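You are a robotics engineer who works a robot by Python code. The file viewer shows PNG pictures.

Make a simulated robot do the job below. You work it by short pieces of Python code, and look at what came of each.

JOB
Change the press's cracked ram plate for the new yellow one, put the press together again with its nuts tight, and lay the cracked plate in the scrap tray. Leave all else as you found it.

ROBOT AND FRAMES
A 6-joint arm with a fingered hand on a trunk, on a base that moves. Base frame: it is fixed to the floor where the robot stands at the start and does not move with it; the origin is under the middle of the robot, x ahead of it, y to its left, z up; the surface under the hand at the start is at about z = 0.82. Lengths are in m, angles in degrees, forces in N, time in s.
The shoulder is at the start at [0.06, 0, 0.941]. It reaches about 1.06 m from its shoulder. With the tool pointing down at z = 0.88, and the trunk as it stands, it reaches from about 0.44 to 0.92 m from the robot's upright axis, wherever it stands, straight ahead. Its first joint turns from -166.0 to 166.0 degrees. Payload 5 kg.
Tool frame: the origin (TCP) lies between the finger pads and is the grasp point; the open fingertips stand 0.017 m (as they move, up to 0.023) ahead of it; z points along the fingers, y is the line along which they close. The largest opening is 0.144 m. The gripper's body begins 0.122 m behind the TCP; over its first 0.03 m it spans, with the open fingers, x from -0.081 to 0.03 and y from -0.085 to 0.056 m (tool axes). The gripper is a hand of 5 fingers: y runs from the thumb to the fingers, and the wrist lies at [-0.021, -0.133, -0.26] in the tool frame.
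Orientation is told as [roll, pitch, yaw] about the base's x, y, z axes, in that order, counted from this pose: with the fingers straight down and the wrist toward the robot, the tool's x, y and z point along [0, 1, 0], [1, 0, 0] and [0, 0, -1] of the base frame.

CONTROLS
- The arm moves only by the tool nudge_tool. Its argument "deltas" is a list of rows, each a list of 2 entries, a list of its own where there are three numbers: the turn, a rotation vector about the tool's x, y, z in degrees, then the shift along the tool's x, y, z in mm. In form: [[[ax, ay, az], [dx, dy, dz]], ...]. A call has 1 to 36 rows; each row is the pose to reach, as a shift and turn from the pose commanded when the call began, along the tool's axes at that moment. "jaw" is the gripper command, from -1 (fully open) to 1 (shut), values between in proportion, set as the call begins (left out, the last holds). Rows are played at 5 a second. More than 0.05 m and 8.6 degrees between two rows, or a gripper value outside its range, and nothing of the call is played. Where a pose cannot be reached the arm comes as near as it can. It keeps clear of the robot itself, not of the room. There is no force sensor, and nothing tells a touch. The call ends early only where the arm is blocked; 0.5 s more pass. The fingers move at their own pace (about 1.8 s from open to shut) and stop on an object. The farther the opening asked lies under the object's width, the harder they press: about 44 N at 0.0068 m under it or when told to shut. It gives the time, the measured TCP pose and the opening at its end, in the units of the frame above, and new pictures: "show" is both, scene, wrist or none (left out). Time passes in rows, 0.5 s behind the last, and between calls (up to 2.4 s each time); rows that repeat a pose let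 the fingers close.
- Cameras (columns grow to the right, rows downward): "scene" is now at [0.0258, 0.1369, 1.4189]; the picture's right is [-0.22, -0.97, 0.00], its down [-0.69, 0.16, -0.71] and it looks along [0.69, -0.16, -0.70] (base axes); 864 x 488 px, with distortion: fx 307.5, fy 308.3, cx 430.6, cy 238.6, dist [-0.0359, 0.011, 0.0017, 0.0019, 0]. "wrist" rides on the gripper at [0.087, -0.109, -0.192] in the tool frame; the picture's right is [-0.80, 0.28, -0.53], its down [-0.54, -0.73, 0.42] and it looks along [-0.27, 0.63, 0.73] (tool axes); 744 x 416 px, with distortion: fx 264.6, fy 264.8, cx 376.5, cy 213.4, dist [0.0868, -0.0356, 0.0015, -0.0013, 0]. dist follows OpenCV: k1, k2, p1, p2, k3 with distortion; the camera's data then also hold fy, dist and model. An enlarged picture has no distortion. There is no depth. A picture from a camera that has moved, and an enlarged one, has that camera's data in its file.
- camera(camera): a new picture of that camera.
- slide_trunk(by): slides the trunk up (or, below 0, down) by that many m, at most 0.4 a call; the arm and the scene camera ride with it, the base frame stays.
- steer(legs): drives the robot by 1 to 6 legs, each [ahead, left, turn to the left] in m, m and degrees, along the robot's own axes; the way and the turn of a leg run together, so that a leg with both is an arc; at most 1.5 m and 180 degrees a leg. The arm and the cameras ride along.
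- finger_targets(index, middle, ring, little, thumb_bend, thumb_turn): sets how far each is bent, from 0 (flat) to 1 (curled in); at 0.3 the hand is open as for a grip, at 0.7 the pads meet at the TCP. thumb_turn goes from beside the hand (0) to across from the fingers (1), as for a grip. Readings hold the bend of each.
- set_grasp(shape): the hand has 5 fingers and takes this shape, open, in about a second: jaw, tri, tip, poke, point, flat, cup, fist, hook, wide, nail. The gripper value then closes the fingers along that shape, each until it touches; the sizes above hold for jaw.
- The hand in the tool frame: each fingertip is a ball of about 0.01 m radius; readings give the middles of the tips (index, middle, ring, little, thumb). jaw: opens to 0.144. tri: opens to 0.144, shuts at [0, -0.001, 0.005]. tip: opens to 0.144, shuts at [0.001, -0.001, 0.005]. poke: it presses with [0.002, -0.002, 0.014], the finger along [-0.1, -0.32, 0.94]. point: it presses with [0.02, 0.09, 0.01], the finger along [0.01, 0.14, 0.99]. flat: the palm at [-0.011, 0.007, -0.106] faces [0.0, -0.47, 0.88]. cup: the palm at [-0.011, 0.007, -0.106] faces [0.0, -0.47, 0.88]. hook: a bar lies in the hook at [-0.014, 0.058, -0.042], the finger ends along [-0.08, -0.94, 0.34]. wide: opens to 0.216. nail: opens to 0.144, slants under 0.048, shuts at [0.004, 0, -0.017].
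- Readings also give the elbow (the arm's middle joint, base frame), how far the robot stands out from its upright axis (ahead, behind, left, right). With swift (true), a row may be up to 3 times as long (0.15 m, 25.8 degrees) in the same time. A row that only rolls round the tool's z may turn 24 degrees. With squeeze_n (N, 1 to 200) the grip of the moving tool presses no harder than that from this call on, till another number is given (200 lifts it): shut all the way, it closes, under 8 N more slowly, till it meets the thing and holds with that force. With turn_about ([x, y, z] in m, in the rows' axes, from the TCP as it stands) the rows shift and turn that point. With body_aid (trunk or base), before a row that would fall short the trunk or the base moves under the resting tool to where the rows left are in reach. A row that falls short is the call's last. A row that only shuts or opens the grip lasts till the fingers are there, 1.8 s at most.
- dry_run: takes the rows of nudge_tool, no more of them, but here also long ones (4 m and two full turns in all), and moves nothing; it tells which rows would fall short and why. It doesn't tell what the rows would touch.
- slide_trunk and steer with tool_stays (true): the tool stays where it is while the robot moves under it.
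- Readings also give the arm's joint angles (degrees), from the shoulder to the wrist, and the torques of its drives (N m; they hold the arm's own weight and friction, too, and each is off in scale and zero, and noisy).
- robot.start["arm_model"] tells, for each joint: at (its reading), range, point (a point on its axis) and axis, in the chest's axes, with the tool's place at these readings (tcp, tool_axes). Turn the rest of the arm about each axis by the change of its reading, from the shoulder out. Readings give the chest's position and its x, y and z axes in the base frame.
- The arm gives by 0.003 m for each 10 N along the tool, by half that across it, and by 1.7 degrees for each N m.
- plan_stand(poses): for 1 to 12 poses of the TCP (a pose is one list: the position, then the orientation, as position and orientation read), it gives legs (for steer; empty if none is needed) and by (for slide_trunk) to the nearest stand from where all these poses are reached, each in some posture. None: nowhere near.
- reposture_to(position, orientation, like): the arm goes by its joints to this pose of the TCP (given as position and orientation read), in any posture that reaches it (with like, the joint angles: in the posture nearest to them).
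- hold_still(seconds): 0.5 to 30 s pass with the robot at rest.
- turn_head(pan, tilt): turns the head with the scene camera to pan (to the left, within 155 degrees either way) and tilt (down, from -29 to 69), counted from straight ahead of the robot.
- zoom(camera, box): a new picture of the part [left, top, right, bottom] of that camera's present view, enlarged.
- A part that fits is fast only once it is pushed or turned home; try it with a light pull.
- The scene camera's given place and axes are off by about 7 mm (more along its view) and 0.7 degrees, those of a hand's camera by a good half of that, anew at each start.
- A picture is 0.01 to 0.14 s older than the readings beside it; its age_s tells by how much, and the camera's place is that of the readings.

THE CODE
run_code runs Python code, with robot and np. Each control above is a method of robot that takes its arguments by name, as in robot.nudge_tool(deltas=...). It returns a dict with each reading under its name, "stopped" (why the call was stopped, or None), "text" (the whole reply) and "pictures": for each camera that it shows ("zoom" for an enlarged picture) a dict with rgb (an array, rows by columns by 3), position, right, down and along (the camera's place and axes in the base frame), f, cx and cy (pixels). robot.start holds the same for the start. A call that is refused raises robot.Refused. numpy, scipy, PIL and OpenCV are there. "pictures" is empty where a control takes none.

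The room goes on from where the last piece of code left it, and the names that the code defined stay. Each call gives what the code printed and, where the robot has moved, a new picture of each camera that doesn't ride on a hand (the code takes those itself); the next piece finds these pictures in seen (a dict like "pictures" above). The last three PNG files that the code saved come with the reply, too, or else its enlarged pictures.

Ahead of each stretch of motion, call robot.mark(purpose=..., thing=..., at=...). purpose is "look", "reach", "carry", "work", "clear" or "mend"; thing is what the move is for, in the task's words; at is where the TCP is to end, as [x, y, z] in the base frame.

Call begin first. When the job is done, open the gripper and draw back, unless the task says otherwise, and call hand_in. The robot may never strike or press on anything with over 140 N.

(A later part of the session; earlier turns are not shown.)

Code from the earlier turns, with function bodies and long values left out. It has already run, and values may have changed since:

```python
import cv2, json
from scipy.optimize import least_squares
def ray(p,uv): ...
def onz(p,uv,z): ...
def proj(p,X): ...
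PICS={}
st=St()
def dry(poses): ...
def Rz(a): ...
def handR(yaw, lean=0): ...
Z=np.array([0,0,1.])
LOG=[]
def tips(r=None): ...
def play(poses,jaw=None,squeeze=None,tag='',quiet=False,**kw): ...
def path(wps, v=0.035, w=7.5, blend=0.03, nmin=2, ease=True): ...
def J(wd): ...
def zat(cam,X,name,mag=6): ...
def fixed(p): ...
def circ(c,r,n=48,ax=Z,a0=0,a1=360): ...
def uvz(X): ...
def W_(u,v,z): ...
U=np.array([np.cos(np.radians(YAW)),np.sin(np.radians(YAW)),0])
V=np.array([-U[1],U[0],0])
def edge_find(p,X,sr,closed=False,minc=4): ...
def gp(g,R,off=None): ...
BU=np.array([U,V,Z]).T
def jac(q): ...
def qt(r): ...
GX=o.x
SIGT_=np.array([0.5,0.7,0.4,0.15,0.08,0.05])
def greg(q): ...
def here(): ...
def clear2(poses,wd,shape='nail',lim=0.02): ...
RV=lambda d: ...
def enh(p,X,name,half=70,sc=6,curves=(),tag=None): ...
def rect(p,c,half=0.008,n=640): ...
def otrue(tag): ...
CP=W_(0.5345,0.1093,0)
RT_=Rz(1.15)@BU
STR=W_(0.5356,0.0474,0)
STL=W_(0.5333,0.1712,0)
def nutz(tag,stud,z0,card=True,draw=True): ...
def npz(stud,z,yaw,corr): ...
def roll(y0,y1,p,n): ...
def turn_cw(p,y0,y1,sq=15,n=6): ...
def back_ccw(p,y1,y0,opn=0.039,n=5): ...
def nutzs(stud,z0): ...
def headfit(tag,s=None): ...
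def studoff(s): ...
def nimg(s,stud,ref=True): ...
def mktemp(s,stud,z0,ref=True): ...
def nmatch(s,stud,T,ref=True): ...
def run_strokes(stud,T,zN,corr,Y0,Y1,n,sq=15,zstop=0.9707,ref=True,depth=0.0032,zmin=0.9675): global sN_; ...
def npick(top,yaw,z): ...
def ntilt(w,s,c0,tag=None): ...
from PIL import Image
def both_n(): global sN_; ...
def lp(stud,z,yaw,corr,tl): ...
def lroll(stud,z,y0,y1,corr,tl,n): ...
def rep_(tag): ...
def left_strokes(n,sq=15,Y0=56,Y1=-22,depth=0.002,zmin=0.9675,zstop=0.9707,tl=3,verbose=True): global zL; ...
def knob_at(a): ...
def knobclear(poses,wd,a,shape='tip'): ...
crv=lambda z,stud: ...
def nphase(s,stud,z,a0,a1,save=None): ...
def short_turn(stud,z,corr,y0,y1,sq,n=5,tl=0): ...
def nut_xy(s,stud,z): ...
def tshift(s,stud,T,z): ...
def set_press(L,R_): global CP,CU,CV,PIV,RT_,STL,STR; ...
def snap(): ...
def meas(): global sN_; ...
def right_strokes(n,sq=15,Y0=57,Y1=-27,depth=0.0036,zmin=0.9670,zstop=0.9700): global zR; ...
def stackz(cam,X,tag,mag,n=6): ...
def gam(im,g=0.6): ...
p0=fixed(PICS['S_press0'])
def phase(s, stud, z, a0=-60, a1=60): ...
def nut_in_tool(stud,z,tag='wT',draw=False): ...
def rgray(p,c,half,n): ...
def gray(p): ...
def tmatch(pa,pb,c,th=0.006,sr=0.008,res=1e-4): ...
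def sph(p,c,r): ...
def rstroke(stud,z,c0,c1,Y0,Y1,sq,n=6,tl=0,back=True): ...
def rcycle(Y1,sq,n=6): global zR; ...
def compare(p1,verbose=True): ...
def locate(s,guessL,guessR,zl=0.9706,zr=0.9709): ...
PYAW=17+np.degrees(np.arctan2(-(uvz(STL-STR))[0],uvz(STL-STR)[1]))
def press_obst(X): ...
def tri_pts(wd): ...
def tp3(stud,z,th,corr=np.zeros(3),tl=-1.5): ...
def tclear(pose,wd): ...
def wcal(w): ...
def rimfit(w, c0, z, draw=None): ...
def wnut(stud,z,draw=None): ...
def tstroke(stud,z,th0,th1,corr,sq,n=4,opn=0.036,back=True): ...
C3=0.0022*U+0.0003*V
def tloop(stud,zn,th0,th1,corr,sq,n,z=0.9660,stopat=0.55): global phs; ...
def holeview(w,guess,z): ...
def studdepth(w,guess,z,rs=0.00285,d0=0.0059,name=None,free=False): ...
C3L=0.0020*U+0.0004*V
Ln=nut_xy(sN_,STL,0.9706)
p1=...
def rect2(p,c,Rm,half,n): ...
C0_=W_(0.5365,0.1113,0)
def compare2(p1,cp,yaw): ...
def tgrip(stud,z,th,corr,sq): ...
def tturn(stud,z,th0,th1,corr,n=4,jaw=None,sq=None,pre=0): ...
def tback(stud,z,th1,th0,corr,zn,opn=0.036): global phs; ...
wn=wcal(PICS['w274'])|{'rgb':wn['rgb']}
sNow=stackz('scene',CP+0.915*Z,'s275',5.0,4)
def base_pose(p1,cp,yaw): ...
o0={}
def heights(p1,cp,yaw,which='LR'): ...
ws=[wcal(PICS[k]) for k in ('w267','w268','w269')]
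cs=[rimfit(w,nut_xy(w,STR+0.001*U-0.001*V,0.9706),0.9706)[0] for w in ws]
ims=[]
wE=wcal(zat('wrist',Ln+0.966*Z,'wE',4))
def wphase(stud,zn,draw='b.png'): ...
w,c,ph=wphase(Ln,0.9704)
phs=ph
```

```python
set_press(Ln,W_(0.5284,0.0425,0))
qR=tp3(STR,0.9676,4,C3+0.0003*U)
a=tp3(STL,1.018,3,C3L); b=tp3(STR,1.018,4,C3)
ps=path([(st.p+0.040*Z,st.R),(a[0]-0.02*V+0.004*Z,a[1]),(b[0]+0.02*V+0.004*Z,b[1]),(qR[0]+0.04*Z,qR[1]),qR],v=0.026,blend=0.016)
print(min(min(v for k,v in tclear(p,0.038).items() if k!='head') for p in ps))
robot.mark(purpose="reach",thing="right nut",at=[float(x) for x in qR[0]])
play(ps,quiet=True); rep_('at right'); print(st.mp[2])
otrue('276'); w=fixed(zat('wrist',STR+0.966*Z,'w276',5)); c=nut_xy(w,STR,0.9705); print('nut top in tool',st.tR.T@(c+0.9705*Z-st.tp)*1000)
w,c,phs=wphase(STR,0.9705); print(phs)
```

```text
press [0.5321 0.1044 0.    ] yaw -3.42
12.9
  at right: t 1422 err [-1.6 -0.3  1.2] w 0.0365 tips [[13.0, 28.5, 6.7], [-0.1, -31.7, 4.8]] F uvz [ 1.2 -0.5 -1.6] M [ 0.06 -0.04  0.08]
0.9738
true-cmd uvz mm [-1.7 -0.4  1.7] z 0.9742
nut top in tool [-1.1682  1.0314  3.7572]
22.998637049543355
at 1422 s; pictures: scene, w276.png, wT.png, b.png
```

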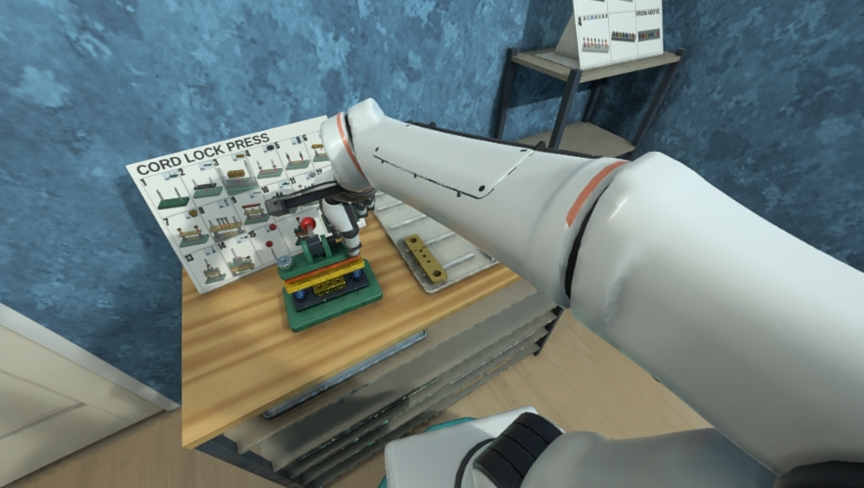

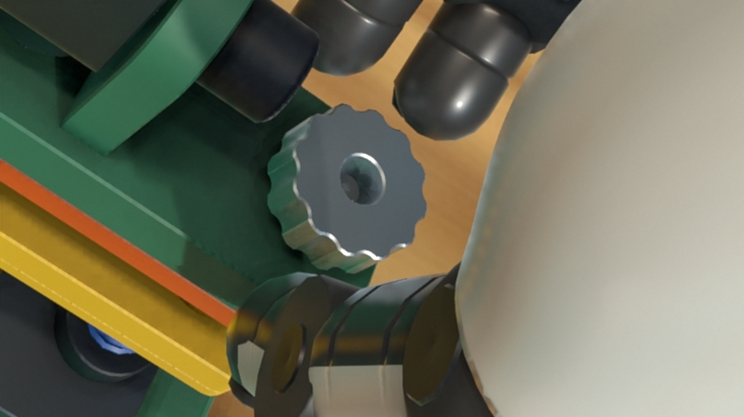

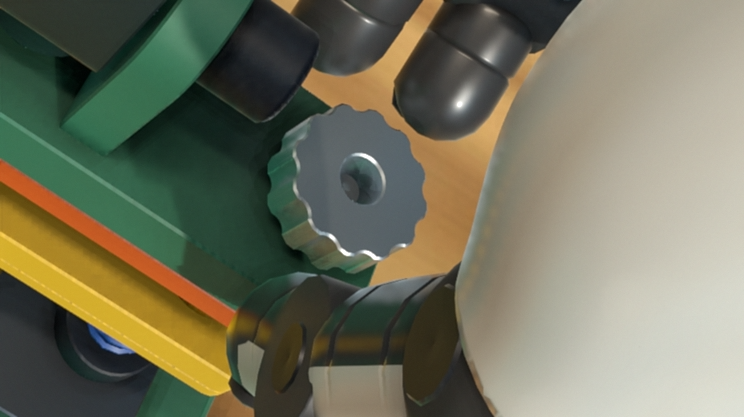

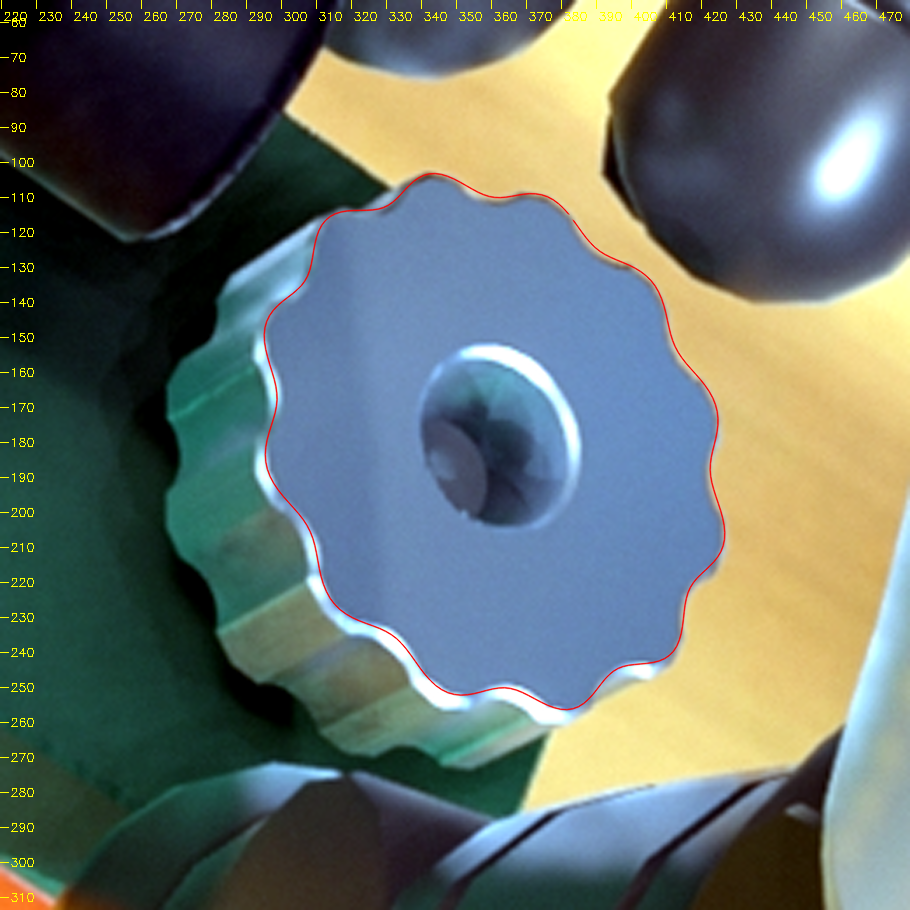

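```python
robot.mark(purpose="work",thing="right nut",at=[float(x) for x in tp3(STR,0.9665,-13,C3)[0]])
q=tp3(STR,0.9665,4,C3+0.0003*U)
play([q],quiet=True); print('z %.4f'%st.mp[2])
tturn(STR,0.9665,4,-13,C3+0.0003*U,n=4,jaw=1,sq=32,pre=3)
wE=wcal(zat('wrist',STR+0.966*Z,'wE',4))
play([here()],jaw=J(0.038),quiet=True); rep_('open')
w,c,ph=wphase(STR,0.9704); print('turned %.1f'%((ph-phs+5)%30-5),ph,uvz(c-STR)*1000); phs=ph
```

```text
z 0.9731
  turn: t 1424.7 z 0.9722 err [-2.3  3.5  0.7] yaw -12.8 tips [[12.2, 11.0, 3.8], [-13.0, 17.7, 5.1], [-4.1, -17.4, 2.8]] F uvz [-1.7  7.1  1.5] M [0.1  0.09 0.41]
  open: t 1427 err [-2.7  0.2  1.5] w 0.0371 tips [[12.4, 29.3, 6.0], [0.4, -30.0, 4.1]] F uvz [ 0.5 -0.1 -0.6] M [ 0.11 -0.05  0.12]
turned 0.2 23.224168335347926 [0.6233 0.2635 0.    ]
at 1427 s; pictures: scene, wE.png, wT.png, b.png
```

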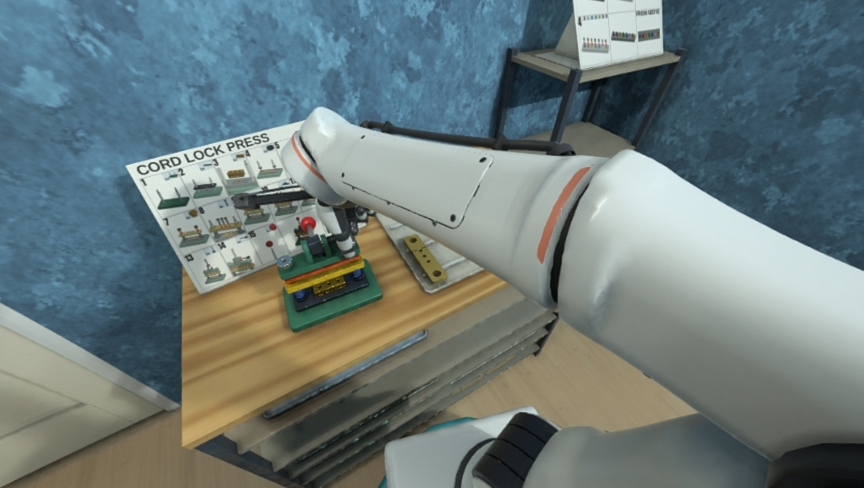

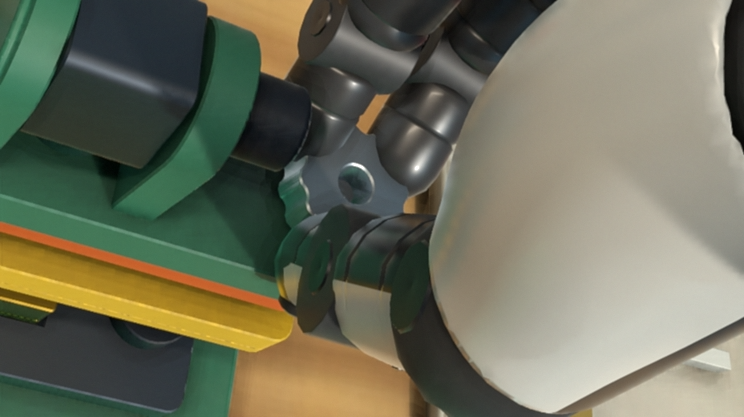

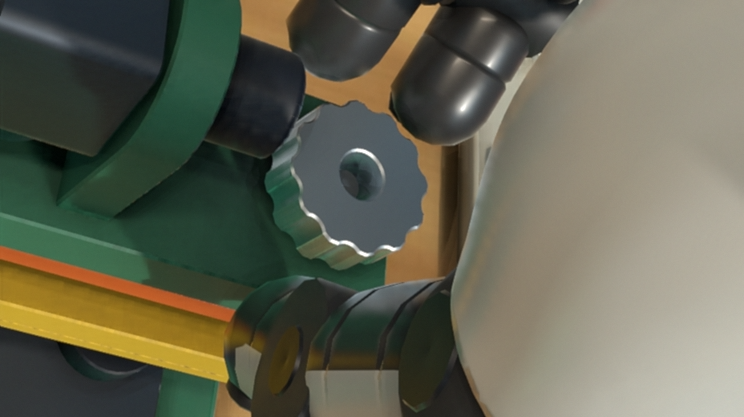

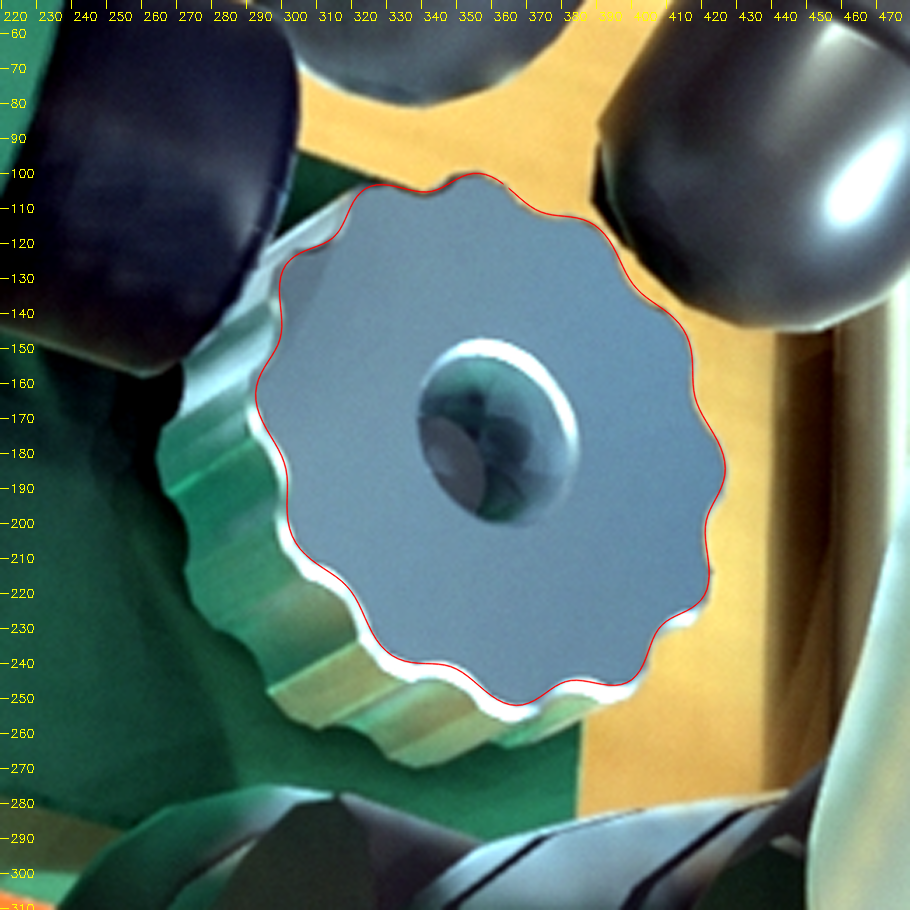

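```python
def redfit(p,guess,r0=0.018,draw=None):
    uv=proj(p,guess[None])[0]; im=p['rgb'].astype(np.float32); m=((im[...,0]>im[...,1]*2.0)&(im[...,0]>im[...,2]*1.8)&(im[...,0]>45)).astype(np.uint8)
    n,lab,stt,cen=cv2.connectedComponentsWithStats(m); k=1+np.argmin([np.linalg.norm(cen[i]-uv)+(1e4 if stt[i,4]<800 else 0) for i in range(1,n)])
    pts=max(cv2.findContours((lab==k).astype(np.uint8),cv2.RETR_EXTERNAL,cv2.CHAIN_APPROX_NONE)[0],key=len)[:,0].astype(float)
    hull=cv2.convexHull(pts.astype(np.float32))[:,0].astype(float); D=np.array([ray(p,q)[1] for q in hull]); D/=np.linalg.norm(D,axis=1)[:,None]
    d0=D.mean(0); d0/=np.linalg.norm(d0); e1=np.cross(d0,Z); e1/=np.linalg.norm(e1); e2=np.cross(d0,e1)
    def f(x):
        d=d0+x[0]*e1+x[1]*e2; d/=np.linalg.norm(d); return (np.arccos(np.clip(D@d,-1,1))-x[2])*p['f']
    x=least_squares(f,[0,0,np.median(np.arccos(np.clip(D@d0,-1,1)))],loss='cauchy',f_scale=0.7).x; d=d0+x[0]*e1+x[1]*e2; d/=np.linalg.norm(d)
    return p['position'],d,x[2]+0.5/p['f']
PIV=CP+0.9825*Z; PU=RT_[:,0]; PV=RT_[:,1]
def knob_at(a,lat=0): return PIV+0.093*(np.sin(np.radians(a))*PU+np.cos(np.radians(a))*Z)+lat*PV
s=fixed(zat('scene',knob_at(100)-0.02*PU,'s277',6)); o_,d_,ang=redfit(s,knob_at(100))
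x=least_squares(lambda x:np.cross(knob_at(x[0],x[1]*1e-3)-o_,d_)*1000,[100,0]).x; K=knob_at(x[0],x[1]*1e-3); print(x,uvz(K),'r',np.linalg.norm(K-o_)*np.sin(ang))
enh(s,K,'a.png',half=110,sc=4,curves=[sph(s,K,np.linalg.norm(K-o_)*np.sin(ang))])
# original upright knob
for k in ('S0','s0c','s0d','s0e','s2a','w0a','w0b','w1','w2'):
    p=fixed(PICS[k]); g=C0_+1.0755*Z; uv=proj(p,g[None])[0]; print(k,uv.round(),p['rgb'].shape)
```

```text
[100.7589   0.8431] [0.6233 0.0998 0.9651] r 0.015332474621727817
S0 [296. 207.] (488, 864, 3)
s0c [305.  93.] (486, 864, 3)
s0d [-486.    9.] (486, 864, 3)
s0e [-124.  381.] (486, 864, 3)
s2a [138.  43.] (486, 864, 3)
w0a [-595. -500.] (417, 744, 3)
w0b [-1590.  -572.] (417, 744, 3)
w1 [282. 159.] (416, 744, 3)
w2 [307. 240.] (416, 744, 3)
at 1427 s; pictures: s277.png, a.png
```

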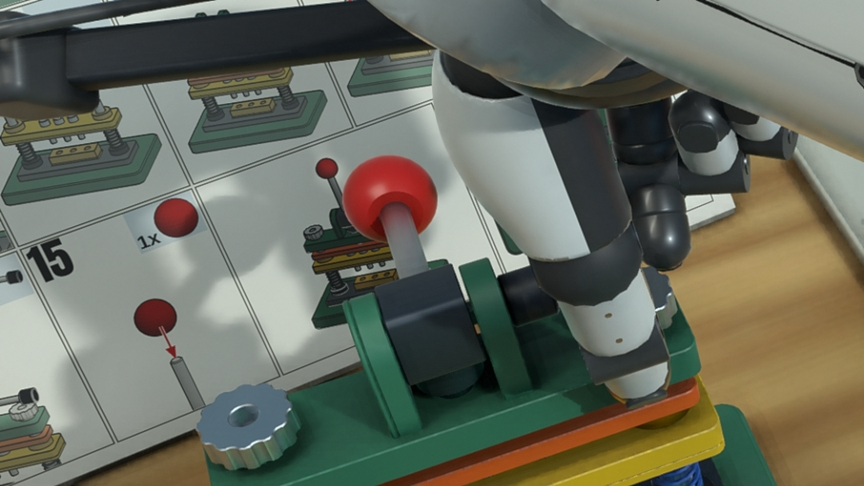

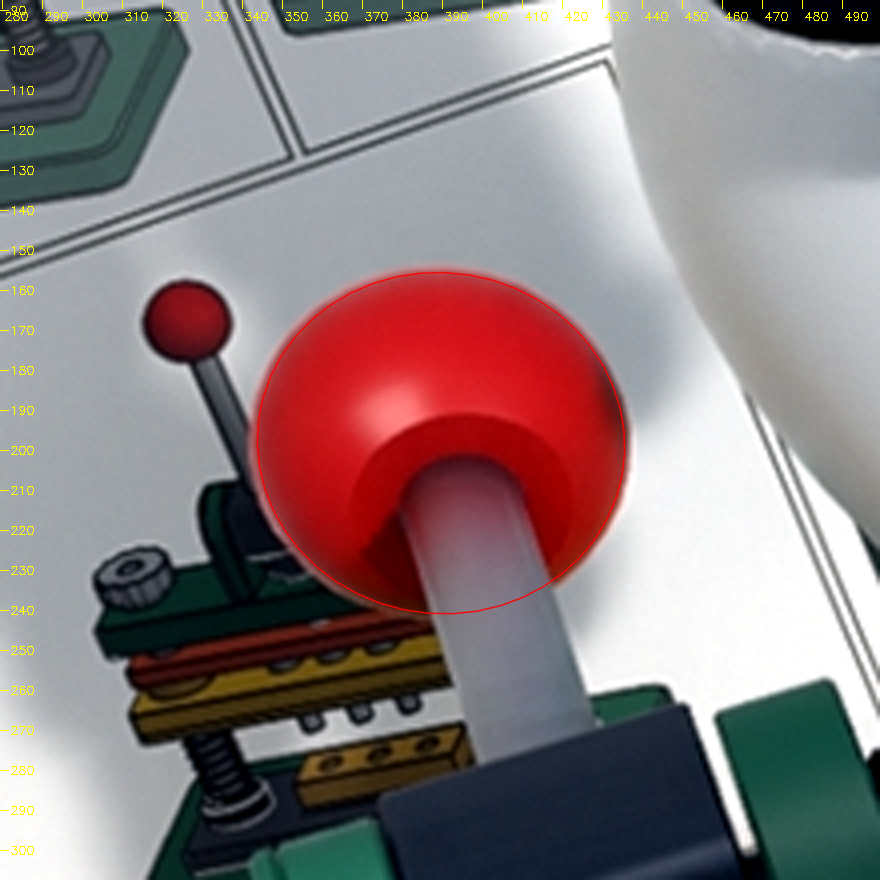

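```python
rays=[]
for k in ('s0c','s2a','w1','w2'):
    p=fixed(PICS[k]); 
    def redfit2(p,guess):
        uv=proj(p,guess[None])[0]; im=p['rgb'].astype(np.float32); m=((im[...,0]>im[...,1]*2.0)&(im[...,0]>im[...,2]*1.8)&(im[...,0]>45)).astype(np.uint8)
        n,lab,stt,cen=cv2.connectedComponentsWithStats(m); k=1+np.argmin([np.linalg.norm(cen[i]-uv)+(1e4 if stt[i,4]<300 else 0) for i in range(1,n)]); return stt[k]
    try:
        print(k,redfit2(p,C0_+1.0755*Z)); o_,d_,ang=redfit(p,C0_+1.0755*Z); rays.append((o_,d_,ang,k))
    except Exception as e: print(k,e)
rr=[r for r in rays if r[3]!='s2a']
x=least_squares(lambda x:np.concatenate([np.cross(x-o,d) for o,d,a,k in rr])*1000,C0_+1.0755*Z).x; print(uvz(x),uvz(C0_),[(k,round(np.linalg.norm(x-o)*np.sin(a),4),round(np.linalg.norm(np.cross(x-o,d))*1000,2)) for o,d,a,k in rays])
s=fixed(zat('scene',PIV,'s278',6))
pin=lambda v,r:[np.array([PIV+v*PV+r*(np.cos(t)*PU+np.sin(t)*Z) for t in np.linspace(0,2*np.pi,40)])]
p0c=fixed(PICS['S_press0']); PIV0=C0_+0.9825*Z
enh(p0c,PIV0-0.02*V,'a.png',half=100,sc=4.5,curves=[np.array([PIV0+v*V+0.0085*(np.cos(t)*U+np.sin(t)*Z) for t in np.linspace(0,2*np.pi,40)]) for v in (-0.0225,-0.038)])
```

```text
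s0c [ 253   47  104   97 7733]
s2a [  80    0  114  100 8109]
w1 [ 251  133   59   55 2439]
w2 [ 275  212   62   59 2845]
[0.5366 0.1114 1.0742] [0.5365 0.1113 0.    ] [('s0c', np.float64(0.0152), np.float64(0.24)), ('s2a', np.float64(0.0148), np.float64(0.47)), ('w1', np.float64(0.0156), np.float64(0.42)), ('w2', np.float64(0.0154), np.float64(0.22))]
at 1427 s; pictures: s278.png, a.png
```

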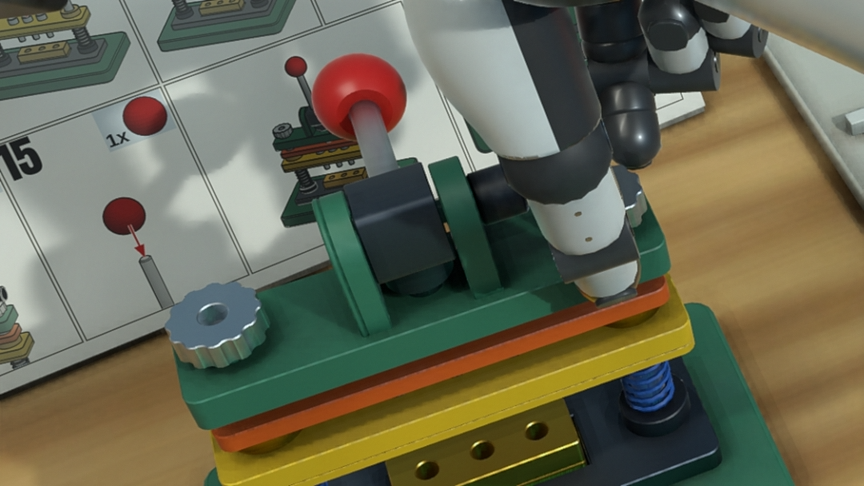

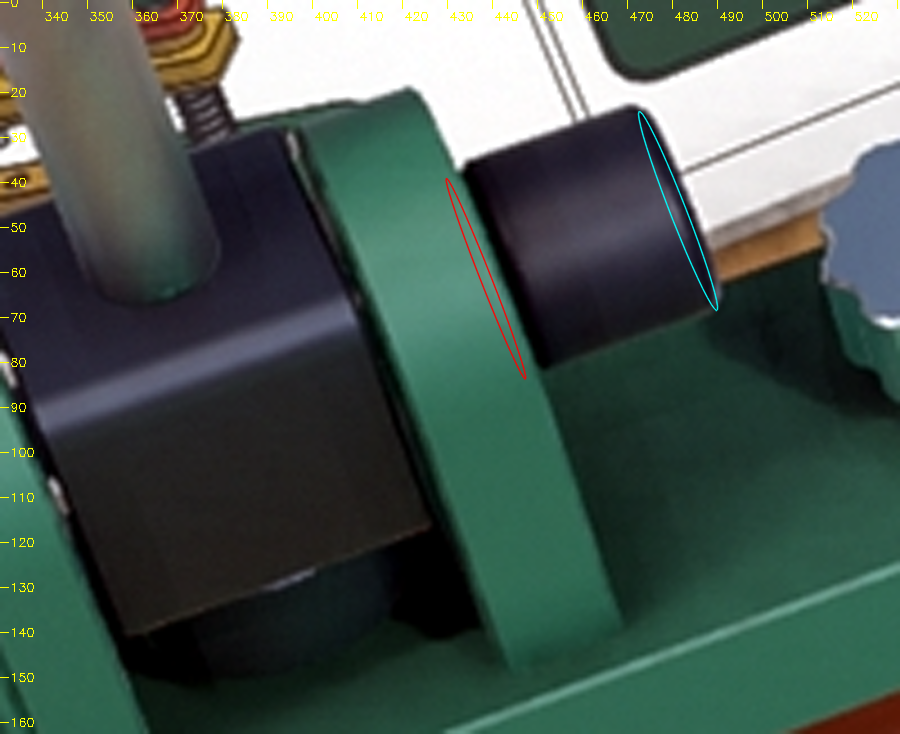

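```python
PIV=CP+0.9827*Z; LR=0.0915
def knob_at(a,lat=0): return PIV+LR*(np.sin(np.radians(a))*PU+np.cos(np.radians(a))*Z)+lat*PV
s=fixed(PICS['s277']); o_,d_,ang=redfit(s,knob_at(100))
x=least_squares(lambda x:np.cross(knob_at(x[0],x[1]*1e-3)-o_,d_)*1000,[100,0]).x; KA,KL=x[0],x[1]*1e-3; K=knob_at(KA,KL); print(x,uvz(K))
RK=handR(PYAW+90); OK_=np.array([-0.0004,0.0003,0.005]); CK=0.0017*U+0.0003*V-0.0005*Z
def kp(a,dz=0,lat=None,corr=None): return gp(knob_at(a,KL*min(1,a/KA) if lat is None else lat)+dz*Z+(CK if corr is None else corr),RK,OK_)
hov=kp(KA,0.012)
y0=PYAW-13
mid1=(st.p+0.036*Z+0.002*U,RV(-1)@handR(y0+6))
mid2=(st.p*0.62+hov[0]*0.38,handR(y0+42)); mid2[0][2]=1.035
mid3=(hov[0]+0.035*Z-0.008*U-0.004*V,handR(PYAW+80))
ps=path([mid1,mid2,mid3,hov],v=0.028,w=8.2,blend=0.018)
def kclear(pose,wd,k):
    S,r=tri_pts(wd); X=pose[0]+S@pose[1].T; return round(float((np.linalg.norm(X-k,axis=1)-r-0.0155).min())*1000,1)
for p in ps: print(uvz(p[0]).round(4),tclear(p,0.052),kclear(p,0.052,K),clear2([p],0.052,'tri',0.03).get('card'))
arcp=[kp(a) for a in np.linspace(KA,0,12)]
print(dry(ps+arcp+[kp(0,0.05)]))
```

```text
[100.3787   0.8104] [0.622  0.0998 0.9662]
[0.5305 0.0439 0.9803] {'head': 14.6, 'ears': 24.4, 'pin': 20.5} 50.3 None
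[0.5318 0.0441 0.9968] {'head': 27.4, 'ears': 25.3, 'pin': 21.1} 52.5 None
[0.5366 0.0468 1.0111] {'head': 38.9, 'ears': 25.6, 'pin': 24.4} 51.7 None
[0.5437 0.0513 1.0171] {'head': 43.2, 'ears': 25.6, 'pin': 24.1} 45.9 None
[0.5509 0.0559 1.023 ] {'head': 48.7, 'ears': 27.8, 'pin': 24.4} 42.5 None
[0.5581 0.0604 1.0289] {'head': 54.8, 'ears': 30.7, 'pin': 26.2} 41.7 None
[0.5653 0.065  1.0333] {'head': 59.3, 'ears': 33.0, 'pin': 28.9} 41.2 None
[0.5728 0.0696 1.0325] {'head': 58.5, 'ears': 32.2, 'pin': 29.0} 37.0 None
[0.5803 0.0743 1.0298] {'head': 55.9, 'ears': 30.5, 'pin': 30.0} 30.8 None
[0.5879 0.079  1.0272] {'head': 54.9, 'ears': 31.2, 'pin': 33.7} 26.6 None
[0.5954 0.0836 1.0246] {'head': 56.0, 'ears': 34.6, 'pin': 39.9} 24.5 None
[0.603  0.0883 1.022 ] {'head': 59.4, 'ears': 40.6, 'pin': 47.9} 24.8 None
[0.6105 0.0929 1.0192] {'head': 64.8, 'ears': 48.6, 'pin': 56.6} 26.7 None
[0.6173 0.0968 1.0071] {'head': 64.0, 'ears': 52.9, 'pin': 62.8} 21.9 None
[0.6213 0.0989 0.9912] {'head': 57.2, 'ears': 53.9, 'pin': 67.1} 14.9 None
[0.6233 0.0998 0.9827] {'head': 53.9, 'ears': 54.4, 'pin': 70.5} 12.1 None
every row is in reach
fingertips at the last pose, as now bent (base frame): [[0.459, 0.282, 1.123], [0.484, 0.287, 1.124], [0.514, 0.255, 1.208], [0.53, 0.257, 1.217], [0.485, 0.227, 1.125]]
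at 1427 s; pictures: scene
```

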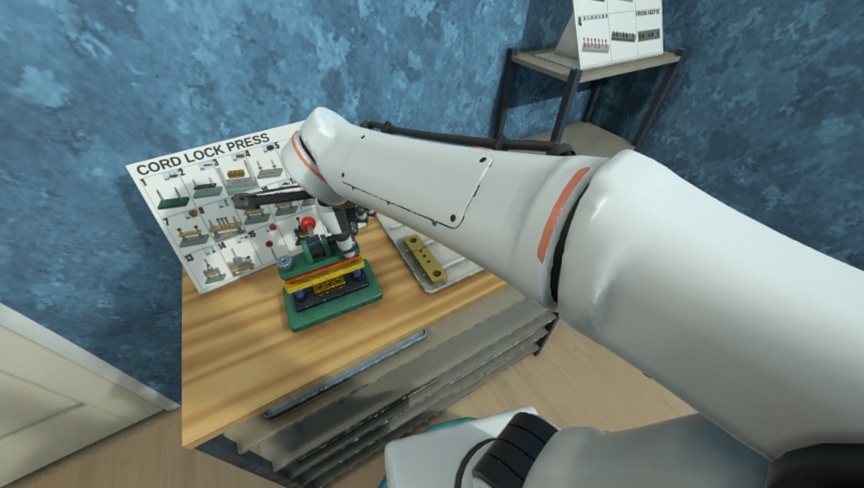

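```python
g0=kp(KA,0.0)
ps=path([mid1,mid2,mid3,g0],v=0.028,w=8.2,blend=0.018)
print(clear2(ps,0.052,'tri',0.06))
robot.mark(purpose="reach",thing="lever's knob",at=[float(x) for x in g0[0]])
play(ps,jaw=J(0.052),quiet=True); rep_('at knob')
w=wcal(zat('wrist',K,'w279',3)); s=fixed(zat('scene',K,'s279',6))
ow,dw,aw=redfit(w,K); Kw=ow+dw*0.0155/np.sin(aw); print('knob by wrist alone, in tool',st.mR.T@(Kw-st.mp)*1000)
t=(K[2]-ow[2])/dw[2]; Kz=ow+dw*t; print('at known height',st.mR.T@(Kz-st.mp)*1000,uvz(Kz-K)*1000)
enh(w,K,'a.png',half=130,sc=3,curves=[sph(w,Kz,0.0155)])
```

```text
{'stack': (50, 0), 'studR': (24, 0), 'postR': (36, 0), 'punch': (53, 0), 'head': (12, 0), 'ears': (23, 3), 'pin': (20, 1), 'knobdown': (-1, 13), 'nutR': (5, 0)}
  at knob: t 1431 err [-1.6 -0.8 -1.8] w 0.0498 tips [[12.2, 36.1, 6.4], [0.5, -36.7, 3.9]] F uvz [-1.4  0.4 -1.1] M [ 0.   -0.13  0.05]
knob by wrist alone, in tool [-0.7765  1.1776  2.7935]
at known height [-0.7252  1.1087  2.6746] [0.4232 0.3059 0.    ]
at 1431 s; pictures: scene, w279.png, s279.png, a.png
```

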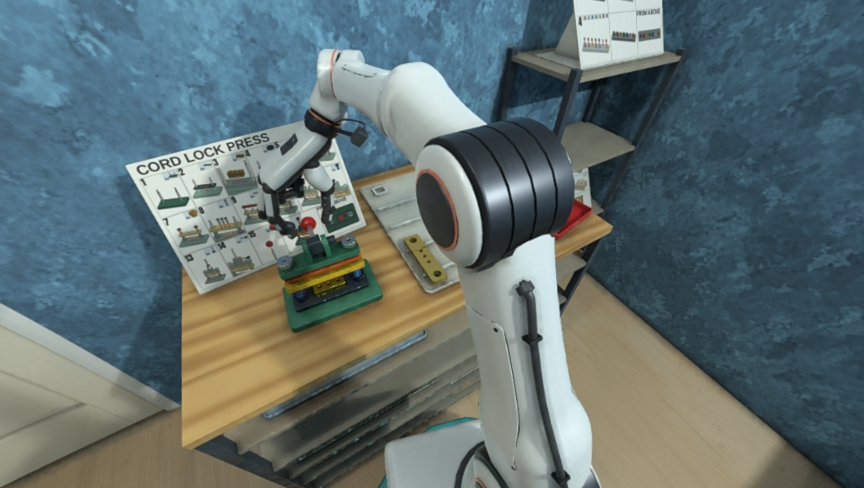

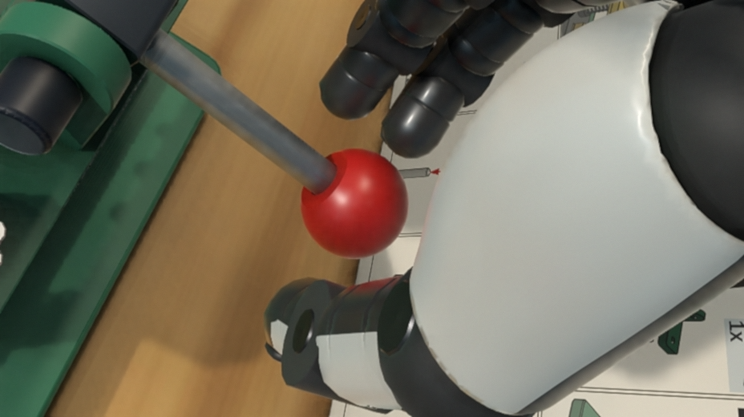

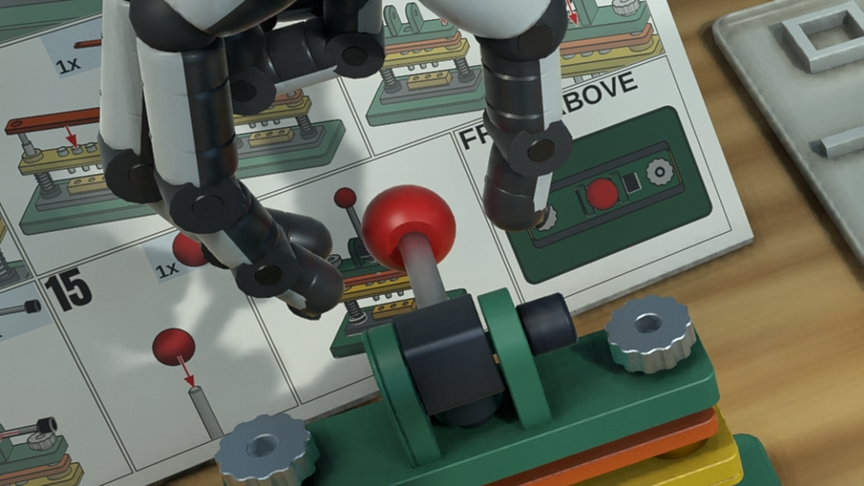

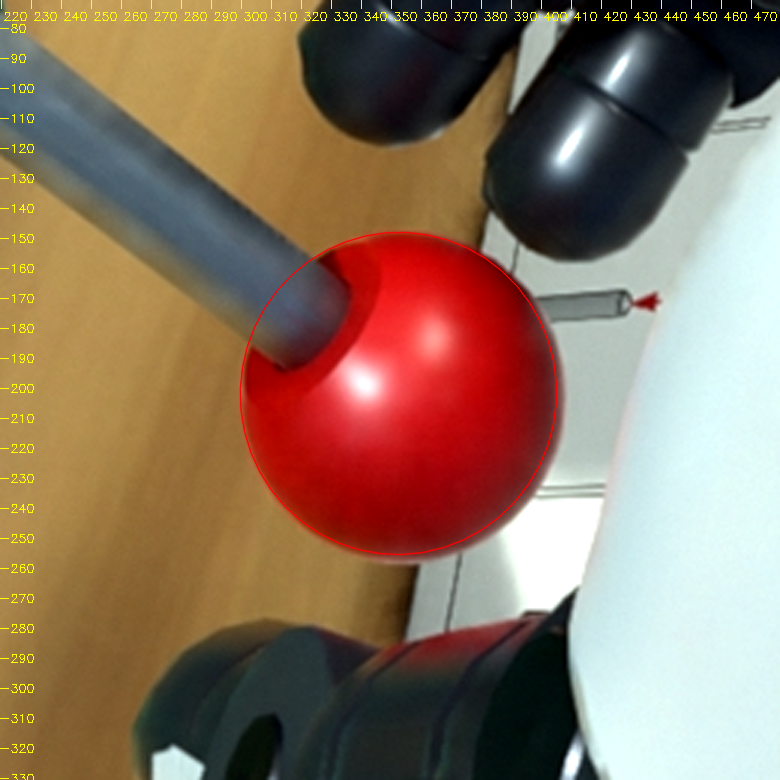

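```python
OK_=np.array([-0.0006,0.0006,0.0040]); CK=0.0015*U+0.0005*V
print(uvz(kp(KA)[0]-st.p)*1000)
n=15; w_=np.minimum(1,np.minimum(np.arange(1,n+1),np.arange(n,0,-1))/3.0); s_=np.cumsum(w_)/w_.sum()
arcp=[kp(KA*(1-t)) for t in s_]
robot.mark(purpose="work",thing="lever",at=[float(x) for x in arcp[-1][0]])
play([here(),here()]+arcp,jaw=1,squeeze=8,quiet=True); rep_('up'); print((tips()*1000).round(1))
s=fixed(zat('scene',knob_at(0)-0.04*Z,'s280',4)); w=wcal(zat('wrist',knob_at(0),'w280',2))
```

```text
[-0.4178 -0.0873 -0.5   ]
  up: t 1435 err [-0.3  0.5  0.4] w 0.0001 tips [[12.3, 6.2, 6.2], [-0.1, -5.3, 3.5]] F uvz [-0.7 -1.1  0.8] M [ 0.14 -0.05  0.08]
[[  12.3    6.2    6.2]
 [ -11.5    7.1    4.7]
 [ -34.8   -7.9  -91.9]
 [ -51.9   -7.6 -100.3]
 [  -0.1   -5.3    3.5]]
at 1435 s; pictures: scene, s280.png, w280.png
```

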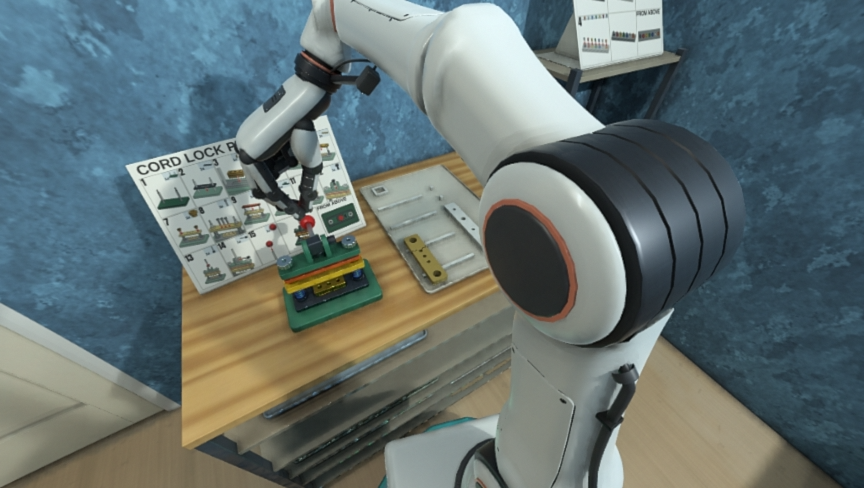

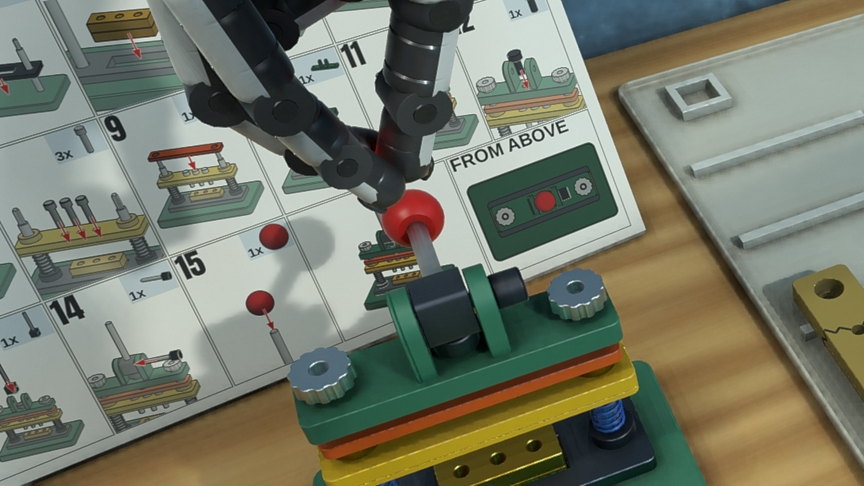

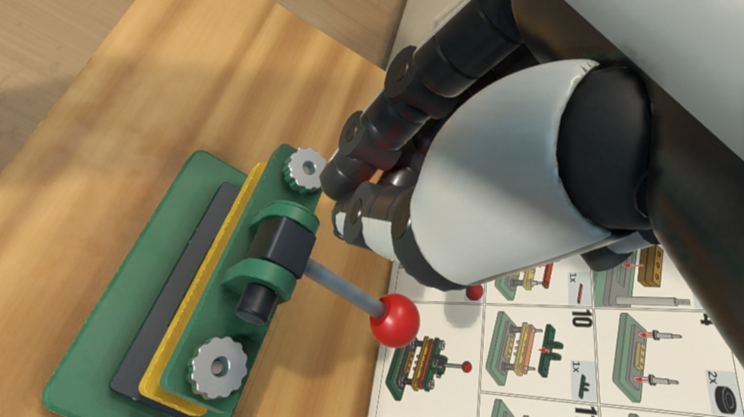

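```python
s=fixed(zat('scene',knob_at(100)-0.02*PU,'s281',6)); w=wcal(zat('wrist',knob_at(100),'w281',4)); ow,dw,aw=redfit(w,knob_at(100))
x=least_squares(lambda x:np.cross(knob_at(x[0],x[1]*1e-3)-ow,dw)*1000,[100,0]).x; print(x)
KA=100.4; KL=0.0008
def kq(a,dl): return gp(knob_at(a,KL*min(1,a/KA))-dl*Z+CK,RK,np.array([-0.0006,0.0006,0.005]))
g0=kq(KA,0.007)
ps=path([(g0[0]+0.055*Z-0.006*PU,RK),g0],v=0.026,blend=0.025)
for p in ps: print(uvz(p[0]).round(4),tclear(p,0.052),kclear(p,0.052,knob_at(KA,KL)))
if abs(x[0]-KA)<3:
    robot.mark(purpose="mend",thing="lever's knob",at=[float(x) for x in g0[0]])
    play(ps,jaw=J(0.052),quiet=True); rep_('at knob')
    w=wcal(zat('wrist',knob_at(KA),'w282',3)); ow,dw,aw=redfit(w,knob_at(KA)); t=(knob_at(KA)[2]-ow[2])/dw[2]; Kz=ow+dw*t; print('knob in tool',st.mR.T@(Kz-st.mp)*1000, st.mR.T@(ow+dw*0.0155/np.sin(aw)-st.mp)*1000)
```

```text
[97.1634  1.8738]
[0.5391 0.104  1.0739] {'head': 98.9, 'ears': 58.3, 'pin': 64.3} 100.0
[0.5514 0.1034 1.0652] {'head': 90.2, 'ears': 50.0, 'pin': 57.1} 86.7
[0.5698 0.1025 1.0523] {'head': 77.5, 'ears': 38.1, 'pin': 51.9} 67.7
[0.5883 0.1015 1.0393] {'head': 68.5, 'ears': 35.3, 'pin': 54.5} 50.9
[0.6052 0.1007 1.0254] {'head': 64.1, 'ears': 41.7, 'pin': 62.1} 37.8
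[0.6159 0.1001 1.0079] {'head': 59.3, 'ears': 47.4, 'pin': 65.8} 24.7
[0.6204 0.0999 0.9866] {'head': 52.9, 'ears': 51.6, 'pin': 67.6} 13.4
[0.622  0.0998 0.9717] {'head': 49.4, 'ears': 53.2, 'pin': 69.3} 10.4
[0.6228 0.0998 0.9642] {'head': 49.0, 'ears': 54.0, 'pin': 69.6} 10.9
at 1435 s; pictures: s281.png, w281.png
```

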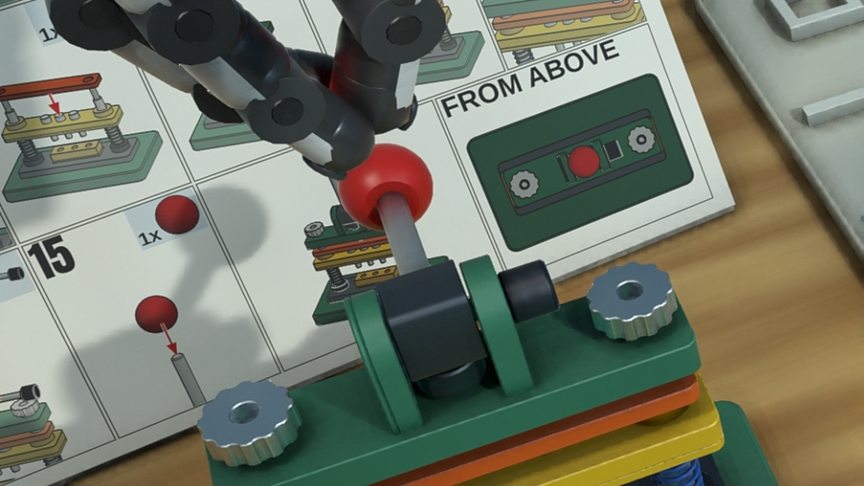

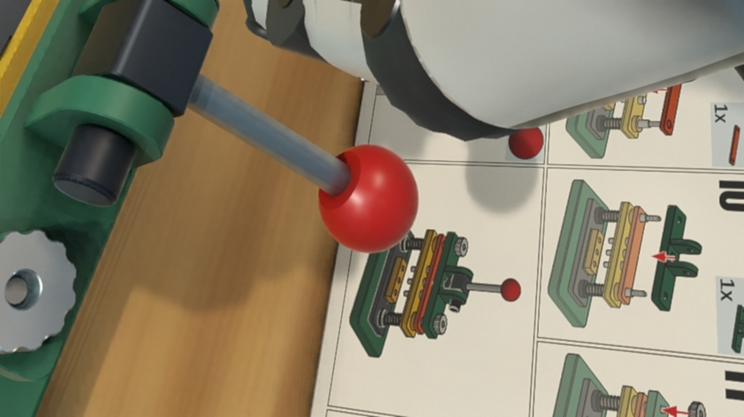

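```python
o_,d_,ang=redfit(s,knob_at(98)); x2=least_squares(lambda x:np.cross(knob_at(x[0],x[1]*1e-3)-o_,d_)*1000,[100,0]).x; print(x2)
KA=97.4; KL=0.0014
g0=kq(KA,0.006)
ps=path([(g0[0]+0.055*Z-0.006*PU,RK),g0],v=0.026,blend=0.025)
robot.mark(purpose="mend",thing="lever's knob",at=[float(x) for x in g0[0]])
play(ps,jaw=J(0.052),quiet=True); rep_('at knob')
w=wcal(zat('wrist',knob_at(KA),'w282',3)); ow,dw,aw=redfit(w,knob_at(KA)); t=(knob_at(KA)[2]-ow[2])/dw[2]; Kz=ow+dw*t; print('knob in tool',st.mR.T@(Kz-st.mp)*1000, st.mR.T@(ow+dw*0.0155/np.sin(aw)-st.mp)*1000)
```

```text
[97.899   1.1252]
  at knob: t 1438 err [-1.9  0.4  1.7] w 0.0517 tips [[11.8, 36.1, 5.1], [0.5, -37.5, 3.9]] F uvz [ 0.4  0.1 -2. ] M [ 0.3  -0.04  0.  ]
knob in tool [ 0.7783 -1.5831  0.6972] [-1.0957  0.9367  4.9854]
at 1438 s; pictures: scene, w282.png
```

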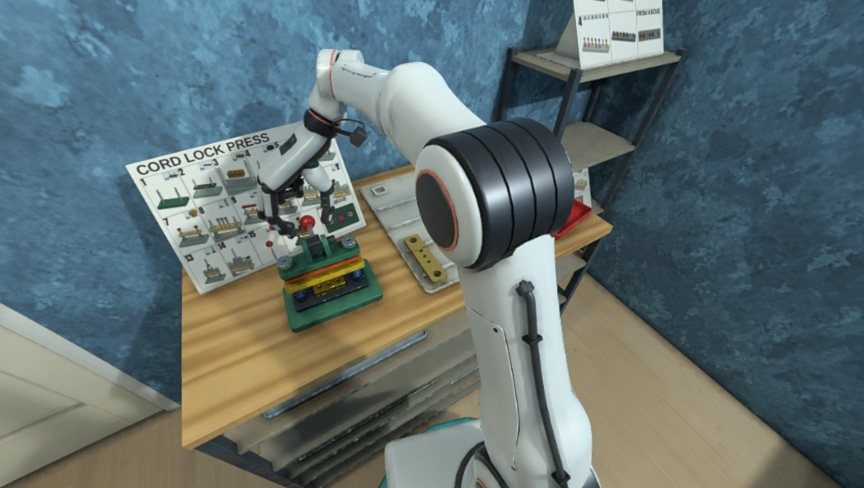

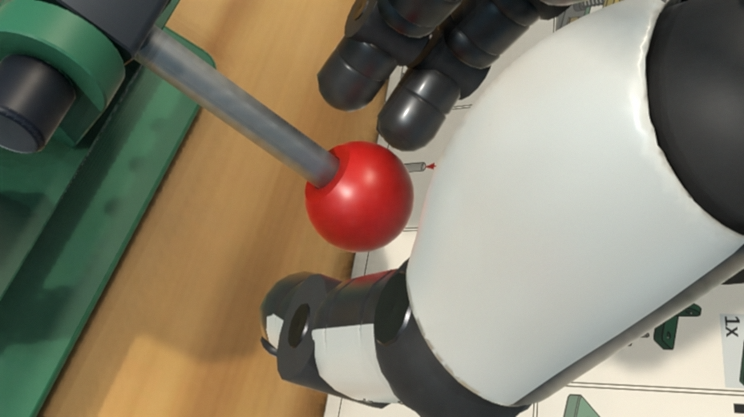

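```python
dlt=lambda a:np.interp(a,[0,20,55,90,100],[0.004,0.004,0.007,0.008,0.010])
q=kq(KA,0.010)
rows=[kq(a,dlt(a)) for a in (95,90,84,78,72,66,62)]
robot.mark(purpose="work",thing="lever",at=[float(x) for x in kq(0,0.004)[0]])
play([q],quiet=True)
play([q,q]+rows,jaw=J(0.0215),squeeze=30,quiet=True); rep_('62'); print((tips()[[0,1,4]]*1000).round(1).tolist())
s=fixed(zat('scene',knob_at(62)-0.03*PU-0.03*Z,'s283',5)); w=wcal(zat('wrist',knob_at(62),'w283',2.5))
```

```text
62: t 1442 err [-1.3 -0.7  0.6] w 0.0205 tips [[13.2, 21.0, 6.9], [-0.2, -22.2, 3.3]] F uvz [ 0.2  0.7 -1.3] M [ 0.09 -0.13 -0.11]
[[13.2, 21.0, 6.9], [-12.8, 20.7, 4.4], [-0.2, -22.2, 3.3]]
at 1442 s; pictures: scene, s283.png, w283.png
```

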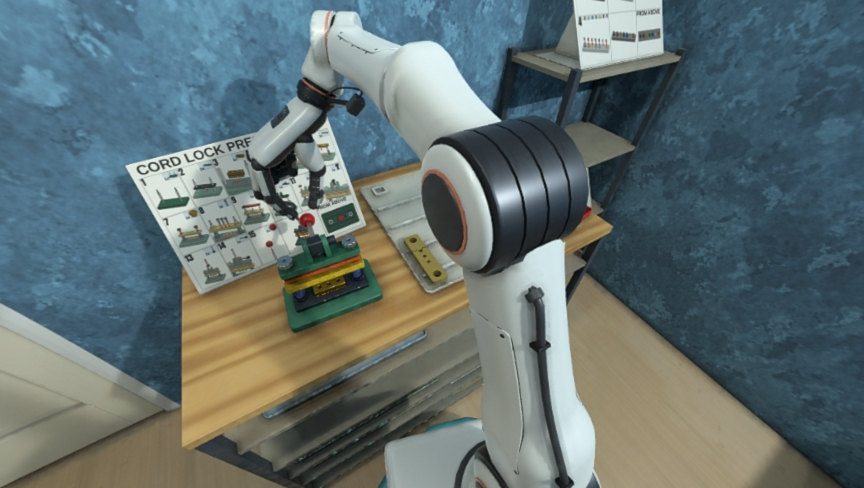

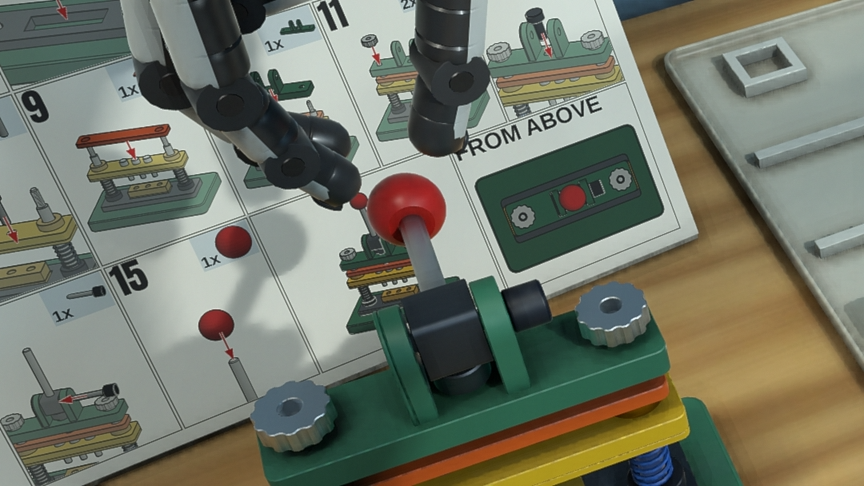

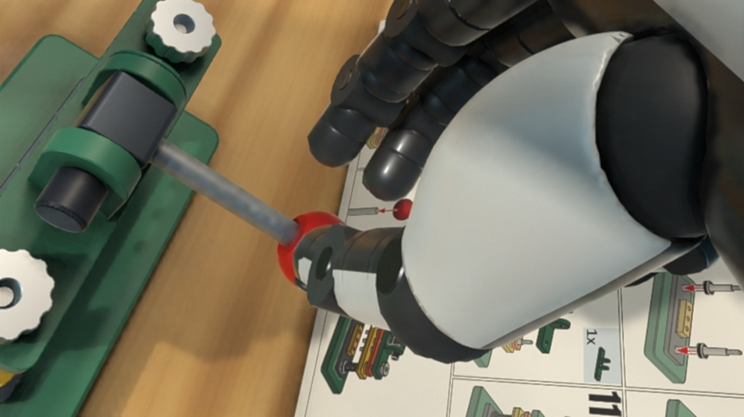

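```python
def fvec(r):
    q,t=qt(r); d=(t-GX[30:])/(1+GX[24:30])-greg(q)@GX[:24]; Jm=jac(q)
    A=np.vstack([Jm/SIGT_[:,None],np.diag([1/15,1/15,1/50,1/0.3,1/0.3,1/0.3])]); w=-np.linalg.lstsq(A,np.r_[d/SIGT_,np.zeros(6)],rcond=None)[0]; return uvz(w[:3])
for i,L in enumerate(LOG):
    r=L['r']; f_=fvec(r); p=uvz(np.array(r['position']))
    if f_[2]>14 and 0.02<p[1]<0.2 and r['clock']<1000: print(i,r['clock'],p.round(4),'cmd z %.4f'%L['cp'][2],f_.round(1),r['width'])
print(PICS['s240a'].keys())
```

```text
127 445.9 [0.534  0.1123 0.9282] cmd z 0.9107 [-21.   -4.6  46.5] 0.0263
132 459.7 [0.5361 0.1116 0.9118] cmd z 0.9087 [ 0.9 -0.6 15.4] 0.0458
135 464.4 [0.5375 0.1142 0.9276] cmd z 0.9187 [ 2.1  0.8 22. ] 0.0283
157 530.9 [0.5374 0.0448 0.928 ] cmd z 0.9201 [-1.  -9.1 19.9] 0.0236
166 555.0 [0.5377 0.0477 0.9371] cmd z 0.9295 [ 1.4 -6.8 20.2] 0.0085
167 555.7 [0.5379 0.0477 0.9395] cmd z 0.9295 [ 4.2 -4.  19.9] 0.0055
168 556.6 [0.5379 0.048  0.9396] cmd z 0.9315 [ 3.  -4.9 14.4] 0.0051
177 571.0 [0.5376 0.1118 0.9167] cmd z 0.9142 [ -6.1 -10.1  17.6] 0.0384
181 605.5 [0.5373 0.114  0.9241] cmd z 0.9162 [-1.2  0.2 18. ] 0.0416
182 606.5 [0.5376 0.1126 0.9279] cmd z 0.9182 [ 0.2  0.5 15.9] 0.0354
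dict_keys(['position', 'right', 'down', 'along', 'f', 'cx', 'cy', 'age_s', 'rgb', 'cam', 'read', 'tcp', 'tips'])
at 1442 s; pictures: none, as the robot has not moved
```

```python
cands=[k for k in PICS if k.startswith('s') and PICS[k]['cam']=='scene']
r=robot.zoom(camera='scene',box=[190,235,290,291]); Image.fromarray(r['pictures']['zoom']['rgb']).save('a.png')
r=robot.zoom(camera='scene',box=[280,222,360,267]); Image.fromarray(gam(r['pictures']['zoom']['rgb'],0.6)).save('b.png')
w=stackz('wrist',PIV-0.005*Z,'w284',6,4); Image.fromarray(gam(w['rgb'],0.55)).resize((1488,834),Image.LANCZOS).save('c.png')
```

```text
at 1442 s; pictures: b.png, w284.png, c.png
```

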